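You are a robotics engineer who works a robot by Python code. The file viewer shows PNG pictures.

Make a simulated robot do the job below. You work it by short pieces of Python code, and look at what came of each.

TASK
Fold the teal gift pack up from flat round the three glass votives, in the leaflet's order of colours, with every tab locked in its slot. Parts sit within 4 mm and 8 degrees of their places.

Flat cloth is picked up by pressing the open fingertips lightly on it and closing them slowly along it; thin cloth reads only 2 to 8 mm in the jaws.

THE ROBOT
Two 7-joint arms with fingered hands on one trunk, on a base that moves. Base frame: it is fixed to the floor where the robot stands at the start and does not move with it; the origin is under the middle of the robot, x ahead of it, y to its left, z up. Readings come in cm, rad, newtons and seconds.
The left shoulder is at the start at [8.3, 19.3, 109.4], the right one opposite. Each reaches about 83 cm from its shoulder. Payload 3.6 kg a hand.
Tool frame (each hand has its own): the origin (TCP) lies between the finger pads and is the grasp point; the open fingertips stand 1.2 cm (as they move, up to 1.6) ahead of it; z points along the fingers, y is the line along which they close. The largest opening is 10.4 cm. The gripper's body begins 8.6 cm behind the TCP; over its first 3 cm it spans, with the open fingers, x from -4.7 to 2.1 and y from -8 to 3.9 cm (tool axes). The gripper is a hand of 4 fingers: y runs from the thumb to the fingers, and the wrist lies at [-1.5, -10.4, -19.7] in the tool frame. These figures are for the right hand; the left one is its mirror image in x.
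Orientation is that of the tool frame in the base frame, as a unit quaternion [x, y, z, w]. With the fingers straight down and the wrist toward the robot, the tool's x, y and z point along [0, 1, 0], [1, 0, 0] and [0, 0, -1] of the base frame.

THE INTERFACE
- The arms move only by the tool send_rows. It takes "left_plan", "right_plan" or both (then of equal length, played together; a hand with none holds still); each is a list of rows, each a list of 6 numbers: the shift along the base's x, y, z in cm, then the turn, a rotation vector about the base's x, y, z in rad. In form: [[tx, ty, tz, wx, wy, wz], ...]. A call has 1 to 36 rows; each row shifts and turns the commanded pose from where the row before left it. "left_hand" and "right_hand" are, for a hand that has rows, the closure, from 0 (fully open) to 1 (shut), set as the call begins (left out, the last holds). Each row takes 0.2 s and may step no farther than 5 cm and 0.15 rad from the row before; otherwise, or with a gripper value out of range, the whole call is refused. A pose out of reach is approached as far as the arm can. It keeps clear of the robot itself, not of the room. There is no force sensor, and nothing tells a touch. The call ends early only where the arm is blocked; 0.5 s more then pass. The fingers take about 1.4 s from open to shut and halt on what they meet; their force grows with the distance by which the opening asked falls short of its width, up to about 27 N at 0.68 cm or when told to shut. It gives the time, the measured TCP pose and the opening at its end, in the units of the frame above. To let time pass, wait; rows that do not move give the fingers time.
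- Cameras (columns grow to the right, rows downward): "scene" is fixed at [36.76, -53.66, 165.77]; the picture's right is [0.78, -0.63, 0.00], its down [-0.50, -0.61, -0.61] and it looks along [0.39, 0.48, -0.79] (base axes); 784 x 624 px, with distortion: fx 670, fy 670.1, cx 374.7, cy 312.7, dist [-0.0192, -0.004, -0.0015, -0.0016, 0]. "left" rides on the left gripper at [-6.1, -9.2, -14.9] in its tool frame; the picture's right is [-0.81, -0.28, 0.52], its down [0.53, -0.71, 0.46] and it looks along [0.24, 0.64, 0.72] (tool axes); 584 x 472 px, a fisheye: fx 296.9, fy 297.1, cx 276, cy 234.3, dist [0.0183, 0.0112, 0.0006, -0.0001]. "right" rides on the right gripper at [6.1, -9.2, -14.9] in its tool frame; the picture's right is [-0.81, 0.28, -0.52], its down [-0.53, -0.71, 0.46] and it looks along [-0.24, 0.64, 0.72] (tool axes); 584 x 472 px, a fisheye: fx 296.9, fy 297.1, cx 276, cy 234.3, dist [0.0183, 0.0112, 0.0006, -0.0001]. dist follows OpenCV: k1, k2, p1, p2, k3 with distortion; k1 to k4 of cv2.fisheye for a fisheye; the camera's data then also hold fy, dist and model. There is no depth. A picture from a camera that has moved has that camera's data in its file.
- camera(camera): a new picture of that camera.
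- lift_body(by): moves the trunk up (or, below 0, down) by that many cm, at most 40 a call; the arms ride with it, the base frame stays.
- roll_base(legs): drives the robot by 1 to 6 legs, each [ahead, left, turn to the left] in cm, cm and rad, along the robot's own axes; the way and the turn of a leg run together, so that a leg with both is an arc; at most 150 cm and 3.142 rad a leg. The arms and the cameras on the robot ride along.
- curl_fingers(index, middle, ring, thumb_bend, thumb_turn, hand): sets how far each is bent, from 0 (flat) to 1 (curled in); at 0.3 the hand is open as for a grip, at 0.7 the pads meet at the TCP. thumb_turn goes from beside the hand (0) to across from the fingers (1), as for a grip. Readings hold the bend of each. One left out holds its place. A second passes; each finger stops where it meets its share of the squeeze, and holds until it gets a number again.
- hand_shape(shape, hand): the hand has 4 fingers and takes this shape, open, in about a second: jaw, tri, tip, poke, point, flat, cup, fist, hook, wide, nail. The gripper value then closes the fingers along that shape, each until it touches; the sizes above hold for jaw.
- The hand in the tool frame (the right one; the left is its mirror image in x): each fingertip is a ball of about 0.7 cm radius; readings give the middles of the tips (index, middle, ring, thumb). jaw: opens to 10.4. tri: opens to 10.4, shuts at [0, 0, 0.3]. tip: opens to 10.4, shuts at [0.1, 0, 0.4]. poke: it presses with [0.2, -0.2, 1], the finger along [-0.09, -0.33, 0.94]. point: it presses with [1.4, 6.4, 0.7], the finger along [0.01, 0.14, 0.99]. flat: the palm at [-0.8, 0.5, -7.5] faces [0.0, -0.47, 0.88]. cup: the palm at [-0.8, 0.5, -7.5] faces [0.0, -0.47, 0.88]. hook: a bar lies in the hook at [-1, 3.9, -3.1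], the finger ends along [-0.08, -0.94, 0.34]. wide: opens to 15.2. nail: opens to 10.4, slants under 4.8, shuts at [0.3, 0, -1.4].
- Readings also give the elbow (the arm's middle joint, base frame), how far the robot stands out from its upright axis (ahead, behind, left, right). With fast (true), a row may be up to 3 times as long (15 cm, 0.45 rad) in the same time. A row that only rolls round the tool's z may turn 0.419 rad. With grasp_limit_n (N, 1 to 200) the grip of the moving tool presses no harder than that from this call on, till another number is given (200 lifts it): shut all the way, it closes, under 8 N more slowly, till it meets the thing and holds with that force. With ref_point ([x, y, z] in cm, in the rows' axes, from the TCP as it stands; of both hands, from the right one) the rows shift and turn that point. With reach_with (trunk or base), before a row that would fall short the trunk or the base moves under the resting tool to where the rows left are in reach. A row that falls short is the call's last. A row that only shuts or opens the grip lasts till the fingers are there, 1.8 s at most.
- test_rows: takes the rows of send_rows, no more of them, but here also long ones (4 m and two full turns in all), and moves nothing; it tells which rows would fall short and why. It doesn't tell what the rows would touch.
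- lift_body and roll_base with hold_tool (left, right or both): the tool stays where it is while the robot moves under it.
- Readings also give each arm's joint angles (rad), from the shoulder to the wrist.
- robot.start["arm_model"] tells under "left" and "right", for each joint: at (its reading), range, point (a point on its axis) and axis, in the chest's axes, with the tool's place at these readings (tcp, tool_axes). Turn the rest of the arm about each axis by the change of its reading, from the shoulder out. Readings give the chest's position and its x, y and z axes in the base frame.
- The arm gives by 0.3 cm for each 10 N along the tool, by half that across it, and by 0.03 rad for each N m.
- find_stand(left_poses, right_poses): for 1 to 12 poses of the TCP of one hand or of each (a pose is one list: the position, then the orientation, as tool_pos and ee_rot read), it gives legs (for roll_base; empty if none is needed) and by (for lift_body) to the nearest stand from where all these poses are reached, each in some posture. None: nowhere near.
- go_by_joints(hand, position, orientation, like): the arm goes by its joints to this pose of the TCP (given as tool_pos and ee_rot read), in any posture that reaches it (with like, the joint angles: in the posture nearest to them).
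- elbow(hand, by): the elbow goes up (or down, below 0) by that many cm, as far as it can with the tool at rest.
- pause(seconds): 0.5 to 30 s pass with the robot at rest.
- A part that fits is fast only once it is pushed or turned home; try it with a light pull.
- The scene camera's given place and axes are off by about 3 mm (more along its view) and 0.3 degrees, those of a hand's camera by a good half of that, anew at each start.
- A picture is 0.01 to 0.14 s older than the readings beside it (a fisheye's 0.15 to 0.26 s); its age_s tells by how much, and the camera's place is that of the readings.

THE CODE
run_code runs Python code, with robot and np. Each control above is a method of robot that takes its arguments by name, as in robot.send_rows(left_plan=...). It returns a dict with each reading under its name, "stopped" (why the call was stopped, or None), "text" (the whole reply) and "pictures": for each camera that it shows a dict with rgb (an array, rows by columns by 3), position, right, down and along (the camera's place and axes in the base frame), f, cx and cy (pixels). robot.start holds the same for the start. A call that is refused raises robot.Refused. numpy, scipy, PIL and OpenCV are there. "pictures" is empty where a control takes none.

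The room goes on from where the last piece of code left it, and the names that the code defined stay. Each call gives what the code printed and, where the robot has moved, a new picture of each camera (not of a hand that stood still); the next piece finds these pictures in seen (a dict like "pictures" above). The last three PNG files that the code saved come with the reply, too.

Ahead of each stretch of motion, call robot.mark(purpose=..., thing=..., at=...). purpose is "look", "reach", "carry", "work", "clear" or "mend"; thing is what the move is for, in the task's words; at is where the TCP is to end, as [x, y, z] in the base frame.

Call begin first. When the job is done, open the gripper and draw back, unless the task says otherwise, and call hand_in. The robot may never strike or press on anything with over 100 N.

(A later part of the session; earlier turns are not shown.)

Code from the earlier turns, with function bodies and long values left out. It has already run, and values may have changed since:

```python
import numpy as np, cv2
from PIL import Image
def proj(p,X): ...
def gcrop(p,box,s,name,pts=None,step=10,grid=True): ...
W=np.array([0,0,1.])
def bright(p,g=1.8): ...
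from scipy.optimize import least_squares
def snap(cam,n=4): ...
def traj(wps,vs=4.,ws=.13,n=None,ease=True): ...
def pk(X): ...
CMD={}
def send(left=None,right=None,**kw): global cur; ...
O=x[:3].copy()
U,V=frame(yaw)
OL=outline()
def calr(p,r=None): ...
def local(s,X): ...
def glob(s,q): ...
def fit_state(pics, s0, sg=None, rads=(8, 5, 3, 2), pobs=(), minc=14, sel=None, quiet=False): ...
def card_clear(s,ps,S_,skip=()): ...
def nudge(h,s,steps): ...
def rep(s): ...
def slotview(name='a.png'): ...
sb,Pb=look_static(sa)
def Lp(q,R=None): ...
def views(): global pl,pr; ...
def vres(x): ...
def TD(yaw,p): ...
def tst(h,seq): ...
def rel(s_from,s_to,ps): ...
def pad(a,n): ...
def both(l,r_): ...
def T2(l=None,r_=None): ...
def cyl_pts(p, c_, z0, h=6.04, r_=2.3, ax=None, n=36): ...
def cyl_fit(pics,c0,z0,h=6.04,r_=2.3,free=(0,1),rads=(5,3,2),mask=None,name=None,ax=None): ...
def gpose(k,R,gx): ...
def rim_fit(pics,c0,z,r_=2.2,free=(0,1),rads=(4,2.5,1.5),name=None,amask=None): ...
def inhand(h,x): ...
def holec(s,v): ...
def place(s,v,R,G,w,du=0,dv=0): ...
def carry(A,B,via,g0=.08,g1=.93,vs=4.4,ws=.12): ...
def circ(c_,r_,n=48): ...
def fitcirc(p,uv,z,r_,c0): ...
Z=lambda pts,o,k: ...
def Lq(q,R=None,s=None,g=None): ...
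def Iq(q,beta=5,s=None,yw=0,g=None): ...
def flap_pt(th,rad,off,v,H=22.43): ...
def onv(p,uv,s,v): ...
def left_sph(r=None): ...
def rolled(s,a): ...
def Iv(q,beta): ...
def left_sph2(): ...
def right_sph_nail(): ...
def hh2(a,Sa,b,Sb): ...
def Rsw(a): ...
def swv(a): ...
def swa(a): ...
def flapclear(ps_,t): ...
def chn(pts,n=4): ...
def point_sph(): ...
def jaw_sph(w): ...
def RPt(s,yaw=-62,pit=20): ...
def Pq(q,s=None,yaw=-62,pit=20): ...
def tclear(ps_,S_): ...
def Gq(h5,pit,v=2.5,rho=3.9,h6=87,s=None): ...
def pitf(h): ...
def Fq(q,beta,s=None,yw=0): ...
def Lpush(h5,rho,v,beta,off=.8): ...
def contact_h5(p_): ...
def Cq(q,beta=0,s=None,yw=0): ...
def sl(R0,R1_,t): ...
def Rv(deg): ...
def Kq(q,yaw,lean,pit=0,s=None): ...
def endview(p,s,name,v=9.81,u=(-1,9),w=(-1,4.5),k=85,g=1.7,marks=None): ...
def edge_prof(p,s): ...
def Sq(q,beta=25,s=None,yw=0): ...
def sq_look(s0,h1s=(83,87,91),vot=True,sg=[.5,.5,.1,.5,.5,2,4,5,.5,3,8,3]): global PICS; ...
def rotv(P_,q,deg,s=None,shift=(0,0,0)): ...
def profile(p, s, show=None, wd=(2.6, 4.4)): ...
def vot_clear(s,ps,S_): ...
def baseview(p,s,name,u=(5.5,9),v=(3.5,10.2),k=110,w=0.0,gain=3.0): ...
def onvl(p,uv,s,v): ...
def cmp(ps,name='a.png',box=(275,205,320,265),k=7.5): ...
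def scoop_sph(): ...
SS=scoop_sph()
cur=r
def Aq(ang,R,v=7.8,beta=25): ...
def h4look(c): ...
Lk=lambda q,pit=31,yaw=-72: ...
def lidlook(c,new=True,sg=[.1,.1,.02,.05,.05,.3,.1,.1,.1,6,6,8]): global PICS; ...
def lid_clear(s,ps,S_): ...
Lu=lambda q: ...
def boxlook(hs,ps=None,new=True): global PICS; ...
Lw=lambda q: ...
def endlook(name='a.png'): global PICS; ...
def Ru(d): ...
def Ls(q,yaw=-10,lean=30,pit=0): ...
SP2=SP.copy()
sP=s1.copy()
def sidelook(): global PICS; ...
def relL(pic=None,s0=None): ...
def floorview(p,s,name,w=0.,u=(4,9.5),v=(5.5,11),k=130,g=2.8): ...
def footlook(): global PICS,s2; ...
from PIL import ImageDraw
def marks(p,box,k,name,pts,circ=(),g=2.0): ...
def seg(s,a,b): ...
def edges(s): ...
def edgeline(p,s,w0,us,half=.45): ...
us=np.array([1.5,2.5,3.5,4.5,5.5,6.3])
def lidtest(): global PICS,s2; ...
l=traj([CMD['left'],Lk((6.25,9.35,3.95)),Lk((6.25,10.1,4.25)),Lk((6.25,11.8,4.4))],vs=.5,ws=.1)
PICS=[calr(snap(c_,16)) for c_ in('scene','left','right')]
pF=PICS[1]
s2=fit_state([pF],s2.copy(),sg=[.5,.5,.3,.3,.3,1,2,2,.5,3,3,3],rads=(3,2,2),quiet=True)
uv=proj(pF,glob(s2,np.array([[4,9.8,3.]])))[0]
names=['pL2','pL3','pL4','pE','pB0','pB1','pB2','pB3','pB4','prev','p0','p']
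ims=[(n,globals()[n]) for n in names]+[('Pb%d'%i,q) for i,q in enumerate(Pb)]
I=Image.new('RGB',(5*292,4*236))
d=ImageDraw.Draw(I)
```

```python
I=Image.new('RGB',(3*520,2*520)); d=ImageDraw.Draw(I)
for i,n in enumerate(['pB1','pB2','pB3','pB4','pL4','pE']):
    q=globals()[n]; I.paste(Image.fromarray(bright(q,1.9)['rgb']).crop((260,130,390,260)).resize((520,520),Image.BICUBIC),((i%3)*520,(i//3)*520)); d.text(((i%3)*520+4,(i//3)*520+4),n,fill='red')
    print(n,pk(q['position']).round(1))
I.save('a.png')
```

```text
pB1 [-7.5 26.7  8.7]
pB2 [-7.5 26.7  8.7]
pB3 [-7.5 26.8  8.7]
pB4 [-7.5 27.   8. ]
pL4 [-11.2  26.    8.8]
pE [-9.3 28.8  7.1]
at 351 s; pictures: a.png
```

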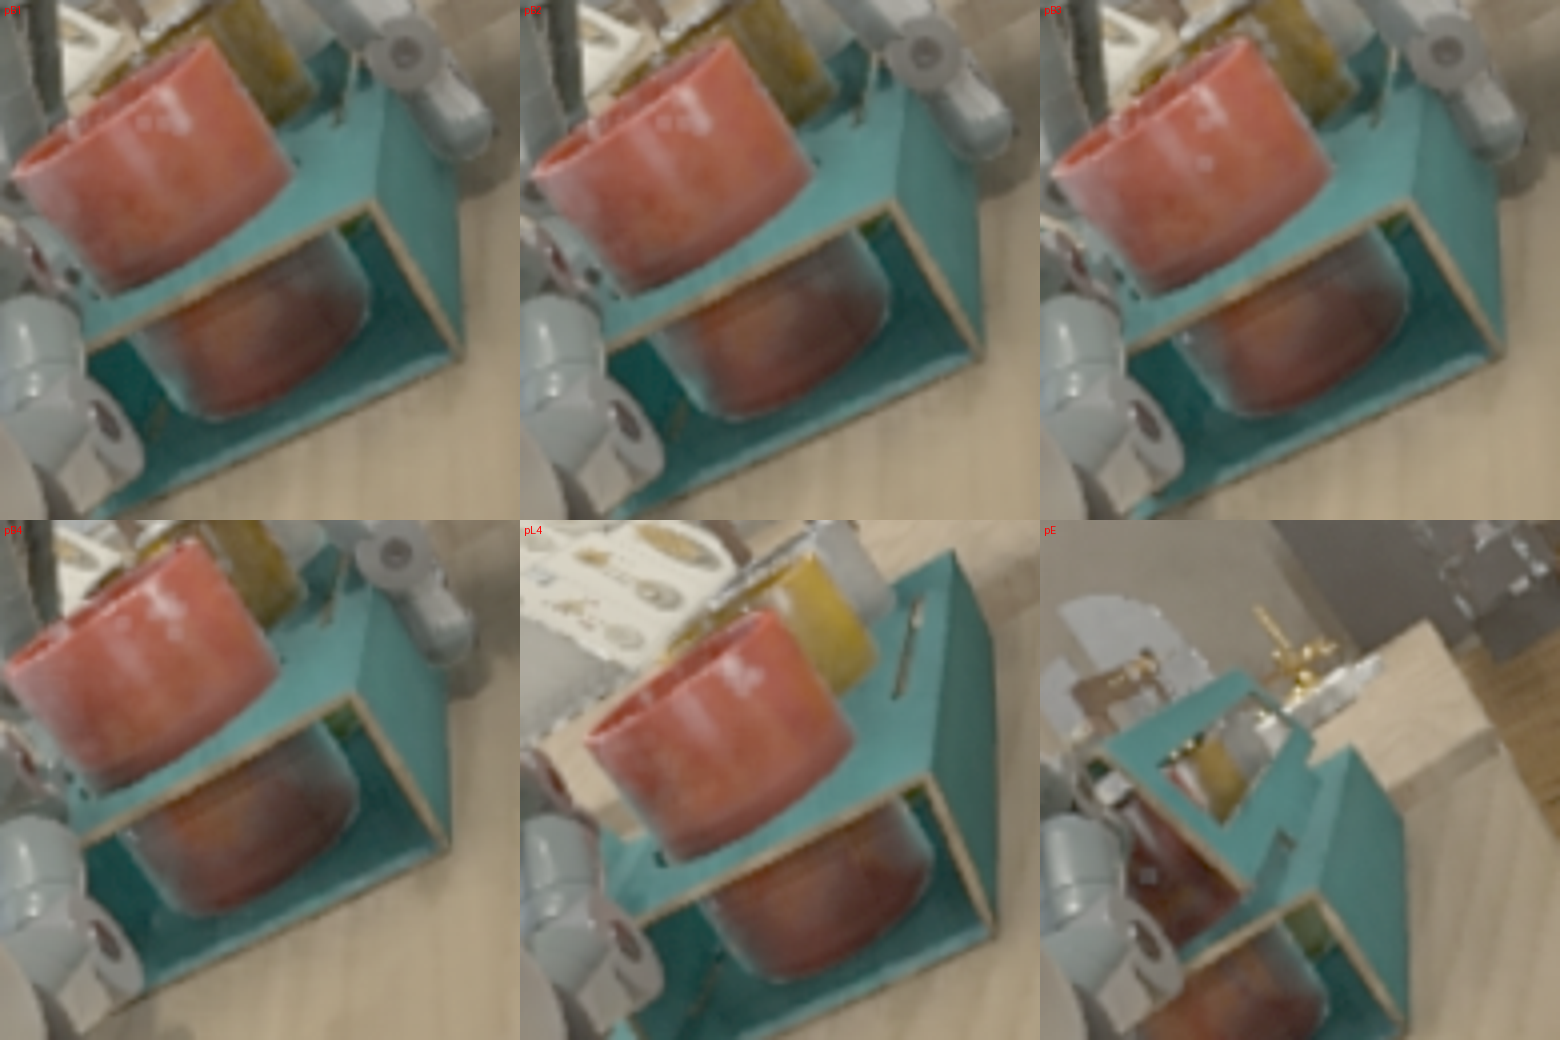

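```python
def backp(p,uv,w):
    f=lambda x: proj(p,(O+x[0]*U+x[1]*V+w*W)[None])[0]-np.array(uv)
    return least_squares(f,[-3,8]).x
outs=[]
for n,a,b in [('pB3',(374.25,218),(300,253)),('pB4',(370.75,211.25),(310,242)),('pL4',(377.5,232.5),(325,257.5))]:
    q=globals()[n]; A=backp(q,np.array(a)-.5,-.05); B=backp(q,np.array(b)-.5,-.05); yw=np.arctan2(*(B-A)[::-1])
    s_=np.array([A[0]+9.81*np.sin(yw),A[1]-9.81*np.cos(yw),.05,0,0,np.degrees(yw),88,91,90,0,0,0.])
    sel=OL[:,0]<8
    s_=fit_state([q],s_,sg=[.5,.5,.2,.3,.3,2,3,3,.5,.1,.1,.1],rads=(4,3,2,2),sel=sel,quiet=True); print(n,s_[:8].round(2), edgeline(q,s_,3.15,np.array([.7,1.5,2.5,3.5,4.5,5.])))
    endview(q,s_,'t.png',u=(-1,8.5),w=(-.7,4.2),k=80,g=2.3); outs.append(Image.open('t.png').copy())
s_=fit_state([pF],s2.copy(),sg=[.5,.5,.2,.3,.3,2,3,3,.5,.1,.1,.1],rads=(4,3,2,2),sel=sel,quiet=True); print('now',s_[:8].round(2), edgeline(pF,s_,3.15,np.array([.7,1.5,2.5,3.5,4.5,5.])))
endview(pF,s_,'t.png',u=(-1,8.5),w=(-.7,4.2),k=80,g=2.3); outs.append(Image.open('t.png').copy())
I=Image.new('RGB',(2*outs[0].width,2*outs[0].height))
for i,o in enumerate(outs): I.paste(o,((i%2)*o.width,(i//2)*o.height))
I.save('a.png')
import os; os.remove('t.png')
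```

```text
pB3 [-4.55 -1.07  0.14 -0.08  0.03 -2.97 88.77 90.62] (array([3.09, 3.09, 3.06, 3.02, 3.11, 3.12]), np.float64(0.28))
pB4 [-4.06 -1.36  0.04  0.08 -1.08 -0.05 90.81 88.53] (array([3.11, 3.09, 3.06, 3.02, 3.11, 3.12]), np.float64(0.1))
pL4 [-5.07 -2.11 -0.12 -0.04 -0.21  2.81 85.66 92.77] (array([3.08, 3.07, 3.1 , 3.08, 3.19, 3.2 ]), np.float64(1.63))
now [-4.73 -2.05  0.1  -0.05 -0.23 -0.15 85.02 93.09] (array([3.14, 3.12, 3.12, 3.15, 3.21, 3.23]), np.float64(1.39))
at 351 s; pictures: a.png
```

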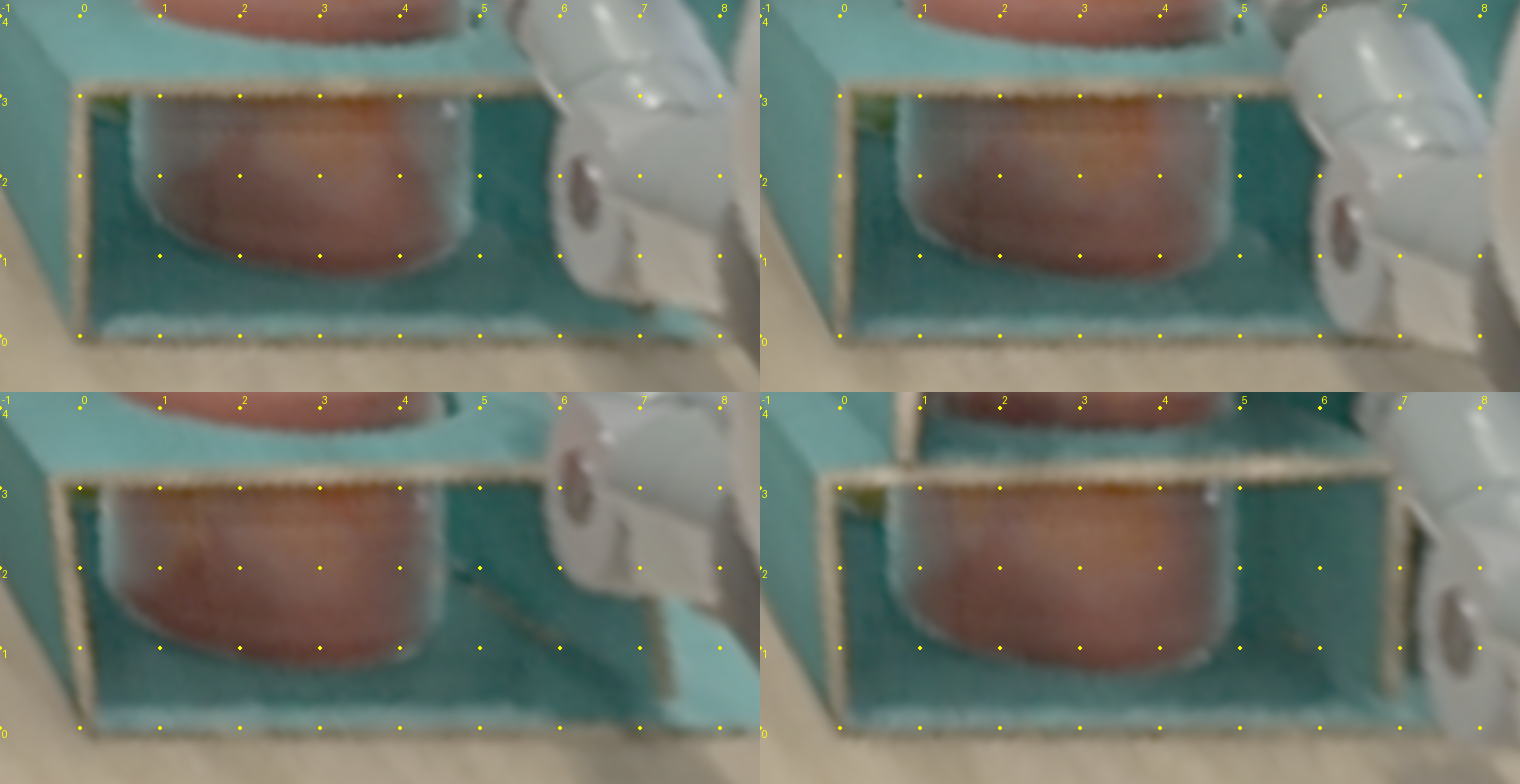

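```python
sP=s2.copy(); sP[3:5]=0
r1=traj(nudge('right',sP,[(.5,0,2.),(1,-1,6.5)]),vs=2,n=5)
l1=traj(nudge('left',sP,[(-1,4,3.)]),n=5)
T2(l1,r1)
pr,Rr=r1[-1]; pl_,Rl_=l1[-1]
r2=traj([r1[-1],(pr-3*U-13*V+9*W,Rr)],vs=3.5,n=8); l2=traj([l1[-1],(pl_-3*U+6*V+9*W,Rl_)],vs=3.5,n=8)
T2(l1+l2[1:],r1+r2[1:])
print([card_clear(sP,ps,SS)[0] for ps in r1+r2],[card_clear(sP,ps,SP2)[0] for ps in l1+l2],[hh2(a,SP2,b,SS)[0] for a,b in zip(l1+l2,r1+r2)])
print(cur['right_shape'],cur['left_shape'],cur['right_bend'],cur['left_bend'])
```

```text
every row is in reach
every row is in reach
[-0.0, 1.0, 2.8, 4.6, 5.8, 6.5, 6.5, 7.3, 8.6, 10.0, 11.3, 12.7, 14.0, 15.0, 15.4] [1.4, 2.2, 3.1, 4.0, 4.7, 5.1, 5.1, 5.8, 7.0, 8.3, 9.8, 11.2, 12.8, 13.8, 14.4] [3.3, 4.2, 5.8, 7.6, 9.0, 9.7, 9.7, 11.1, 13.5, 15.9, 18.0, 20.2, 22.6, 24.3, 25.1]
fingers point [0.72, 0.72, 0.7, 0.75, 0.11] [0.29, 1.0, 1.0, 1.0, 0.87]
at 351 s; pictures: scene
```

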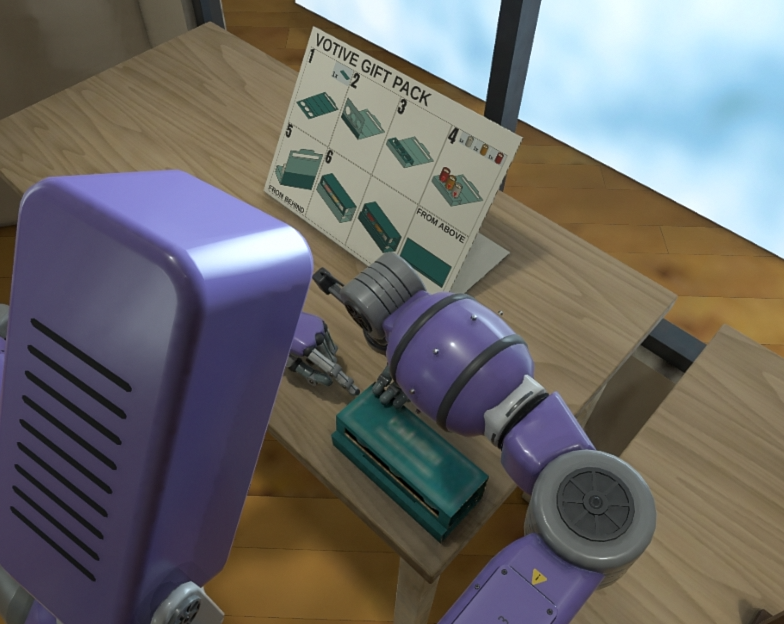

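```python
def vline(p,s,u0,ws,half=.45,v=9.81):
    o,uu,ww=endview(p,s,None,v=v,u=(-1,9),w=(-1,8),k=50,g=1.7)
    o=o.astype(float); f=o[...,0]-.4*(o[...,1]+o[...,2]); out=[]
    for w_ in ws:
        c=np.abs(ww-w_)<.25; m=np.abs(uu-u0)<half; y=f[c][:,m].mean(0); y=y-np.linspace(y[0],y[-1],len(y)); y=np.clip(y-.4*y.max(),0,None); out.append((y*uu[m]).sum()/y.sum())
    out=np.array(out); return out.round(2),round(float(np.degrees(np.polyfit(ws,out,1)[0])),1)
print('front wall',vline(pF,s2,-.1,np.array([.5,1,1.5,2,2.6])))
print('flap',vline(pF,s2,.9,np.array([3.7,4.4,5.2,6,6.5])))
print('inner wall',vline(pF,s2,6.95,np.array([.7,1.2,1.8,2.4]),half=.33))
print('deck',edgeline(pF,s2,3.2,us),'lid',edgeline(pF,s2,6.95,us))
sA=fit_state(PICS,s2.copy(),sg=[.5,.5,.1,.2,.2,1,3,3,.5,3,3,3],rads=(3,2,2))
```

```text
front wall (array([-0.01, -0.05, -0.09, -0.12, -0.16]), -4.3)
flap (array([0.83, 0.86, 1.  , 1.03, 1.01]), 4.3)
inner wall (array([6.89, 6.91, 6.93, 6.95]), 2.2)
deck (array([3.12, 3.11, 3.14, 3.2 , 3.24, 3.24]), np.float64(1.76)) lid (array([6.89, 6.91, 6.99, 6.97, 6.92, 6.9 ]), np.float64(0.11))
[71, 72, 44] med 0.3 pos [-5.   -1.99  0.08] rot [ 0.2  0.3 -1.2] H [86.5 91.5 92.1 90.  89.1 86.5]
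at 351 s; pictures: none, as the robot has not moved
```

```python
robot.mark(purpose='clear',thing='teal gift pack',at=r2[-1][0].round(1).tolist())
send(left=l1,right=r1)
send(left=l2,right=r2,right_hand=0)
cur=robot.hand_shape(shape='jaw',hand='left')
print(cur['left_shape'],cur['right_shape'],cur['left_gripper_width'],cur['right_gripper_width'],cur['right_fingertips'])
PICS=[calr(snap(c_,8)) for c_ in('scene','left','right')]
sF=fit_state(PICS,sA.copy(),sg=[.5,.5,.1,.2,.2,1,3,3,.5,3,3,3],rads=(4,3,2,2))
for p_,n_ in zip(PICS,('a.png','b.png','c.png')):
    c_=proj(p_,glob(sF,np.array([[4,0,3.5]])))[0]; h_=110
    x0,y0=int(max(c_[0]-h_*1.2,0)),int(max(c_[1]-h_,0))
    Image.fromarray(bright(p_,1.7)['rgb']).crop((x0,y0,x0+int(2.4*h_),y0+2*h_)).resize((int(2.4*h_)*4,2*h_*4),Image.BICUBIC).save(n_)
```

```text
left pk [ 0.06 19.24  4.3 ] err [-0.06 -0.01  0.03] [-0.     0.001  0.004] q [ 0.72  1.27 -0.28  1.86  2.36 -0.95 -1.32] w 9.61
right pk [ 2.93  4.52 14.99] err [ 0.26 -0.2   0.01] [-0.001 -0.004 -0.002] q [ 2.36  0.15 -1.52  1.54 -1.57  1.63 -1.71] w 6.58
stopped None t 351.9
left pk [-3.01 25.32 13.1 ] err [-0.13  0.08 -0.17] [-0.     0.001  0.005] q [ 0.24  1.34  0.43  1.86  2.46 -1.18 -1.23] w 9.61
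right pk [-0.21 -8.5  24.02] err [ 0.11 -0.21  0.04] [-0.001  0.001 -0.002] q [ 2.49  0.53 -1.39  1.81 -1.4   1.79 -1.8 ] w 3.99
stopped None t 354.0
jaw hook 9.22 3.99 [[0.76, 3.23, -1.7], [-0.95, 3.62, -0.98], [-2.82, 3.15, -1.69], [4.98, 4.84, -4.2]]
[71, 118, 28] med 0.37 pos [-5.   -2.05  0.08] rot [ 0.2  0.3 -0.7] H [86.  91.6 92.1 90.  90.  85.2]
at 359 s; pictures: scene, right, left, a.png, b.png, c.png
```

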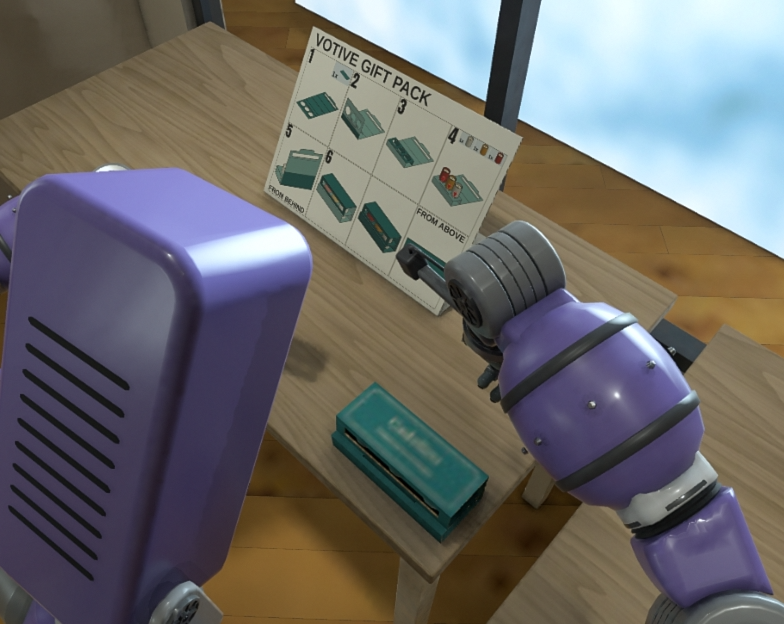

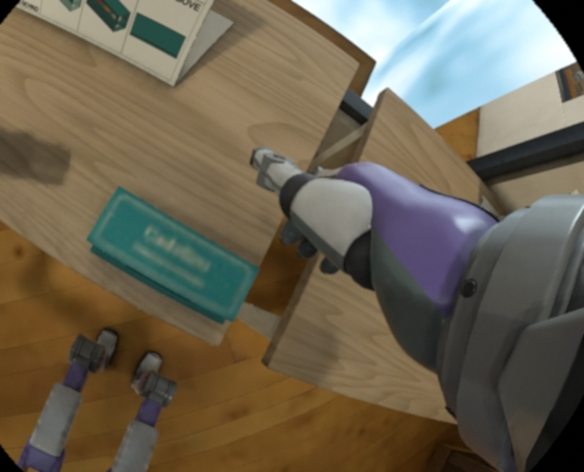

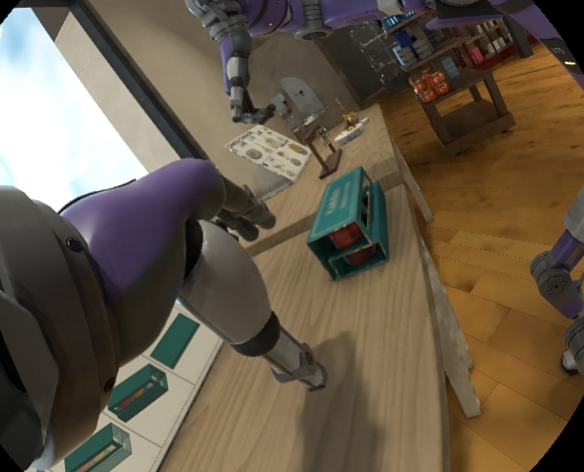

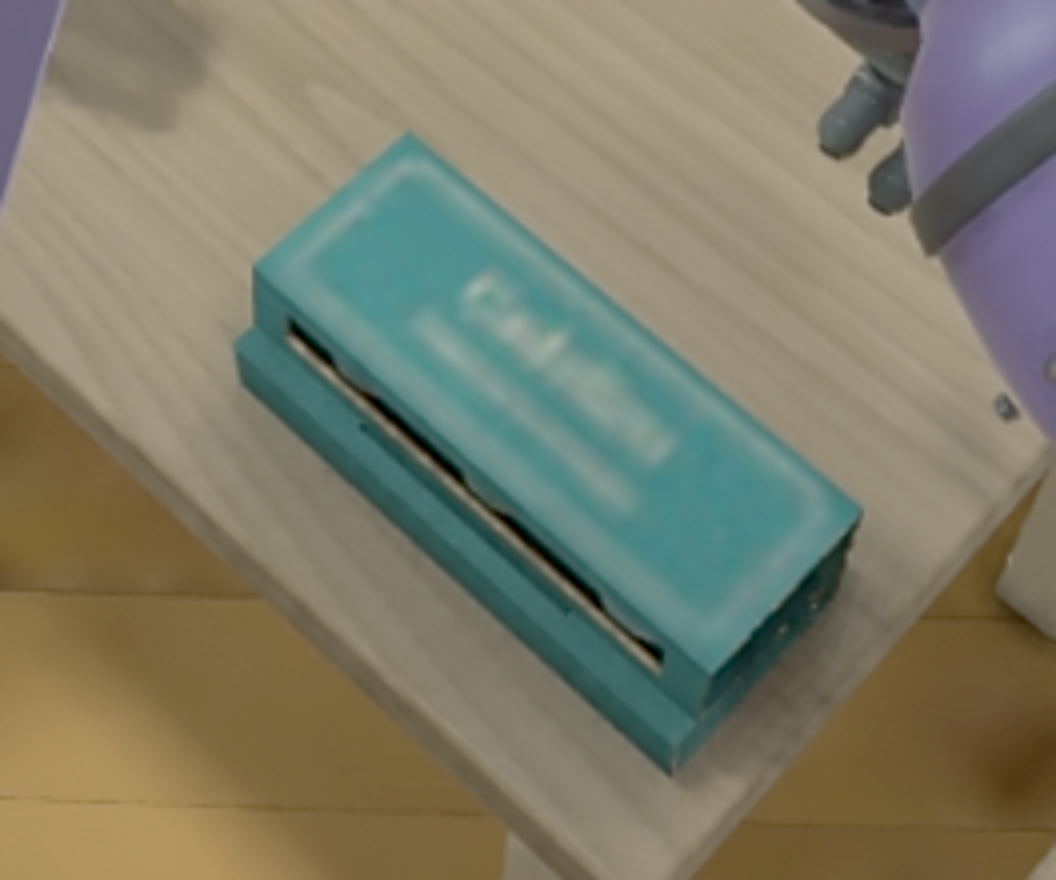

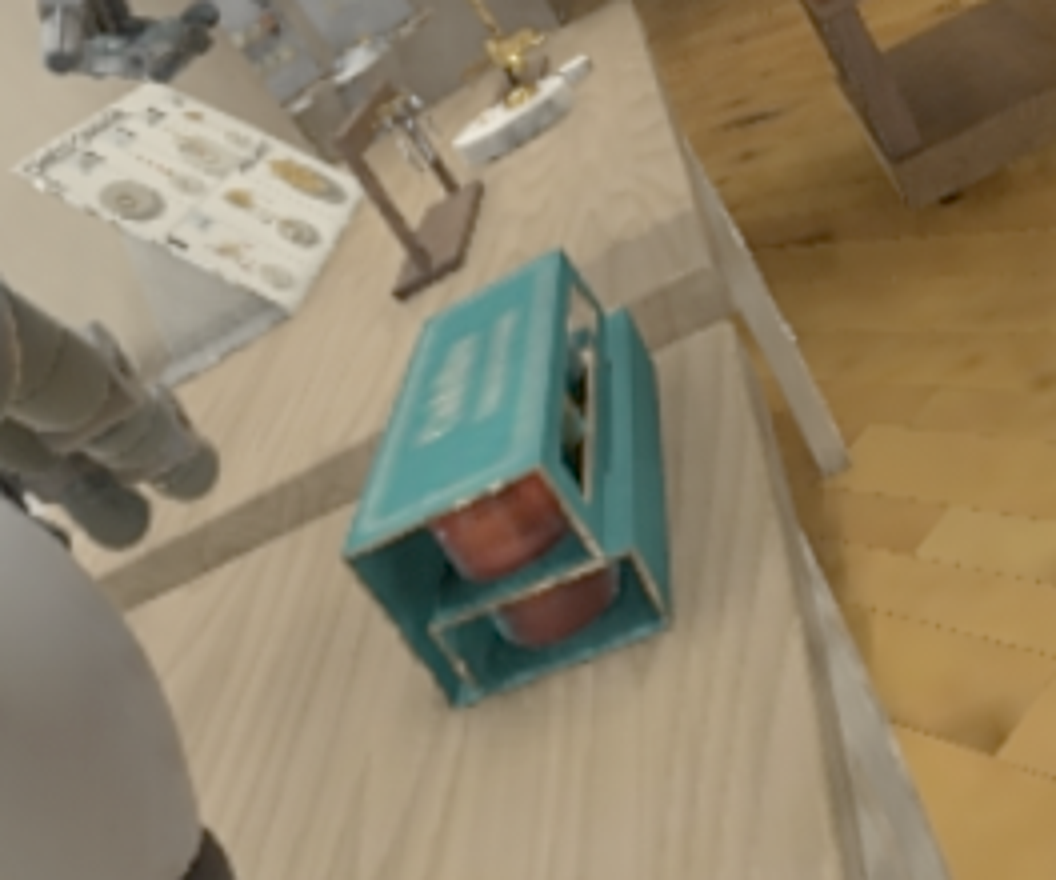

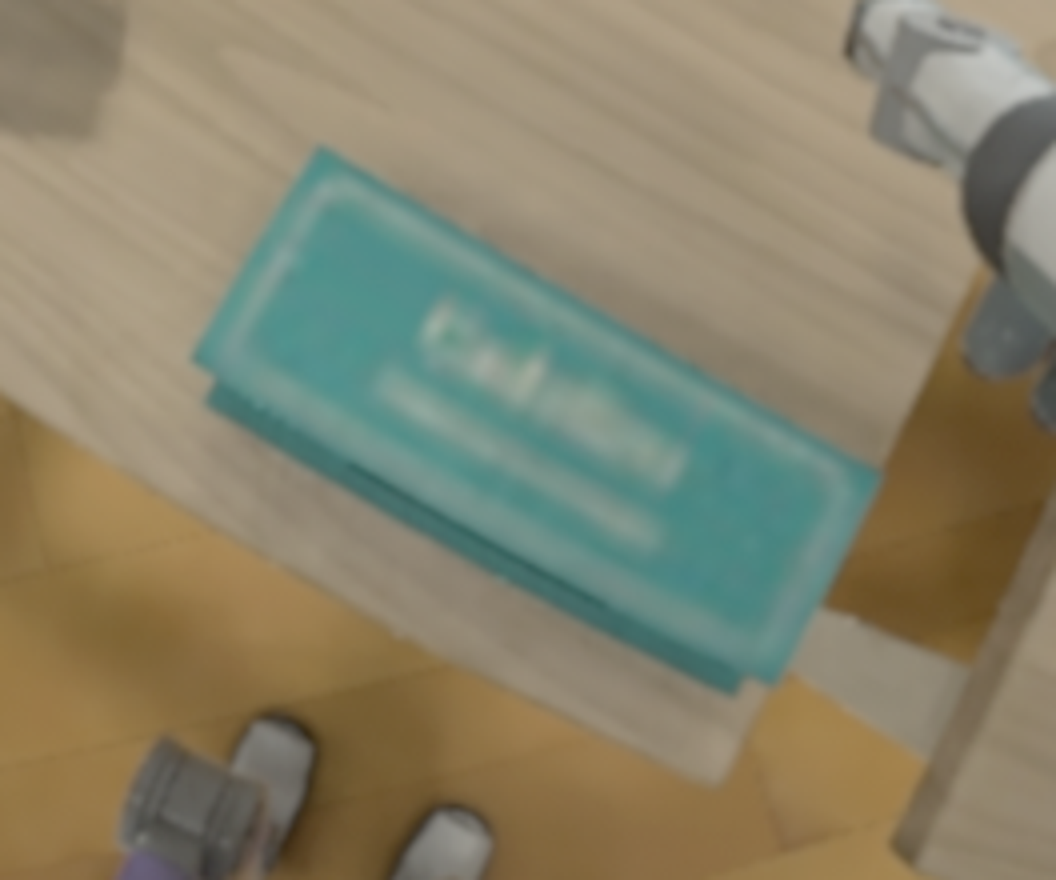

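Request:
hand_in()

```text
Handed in.
```

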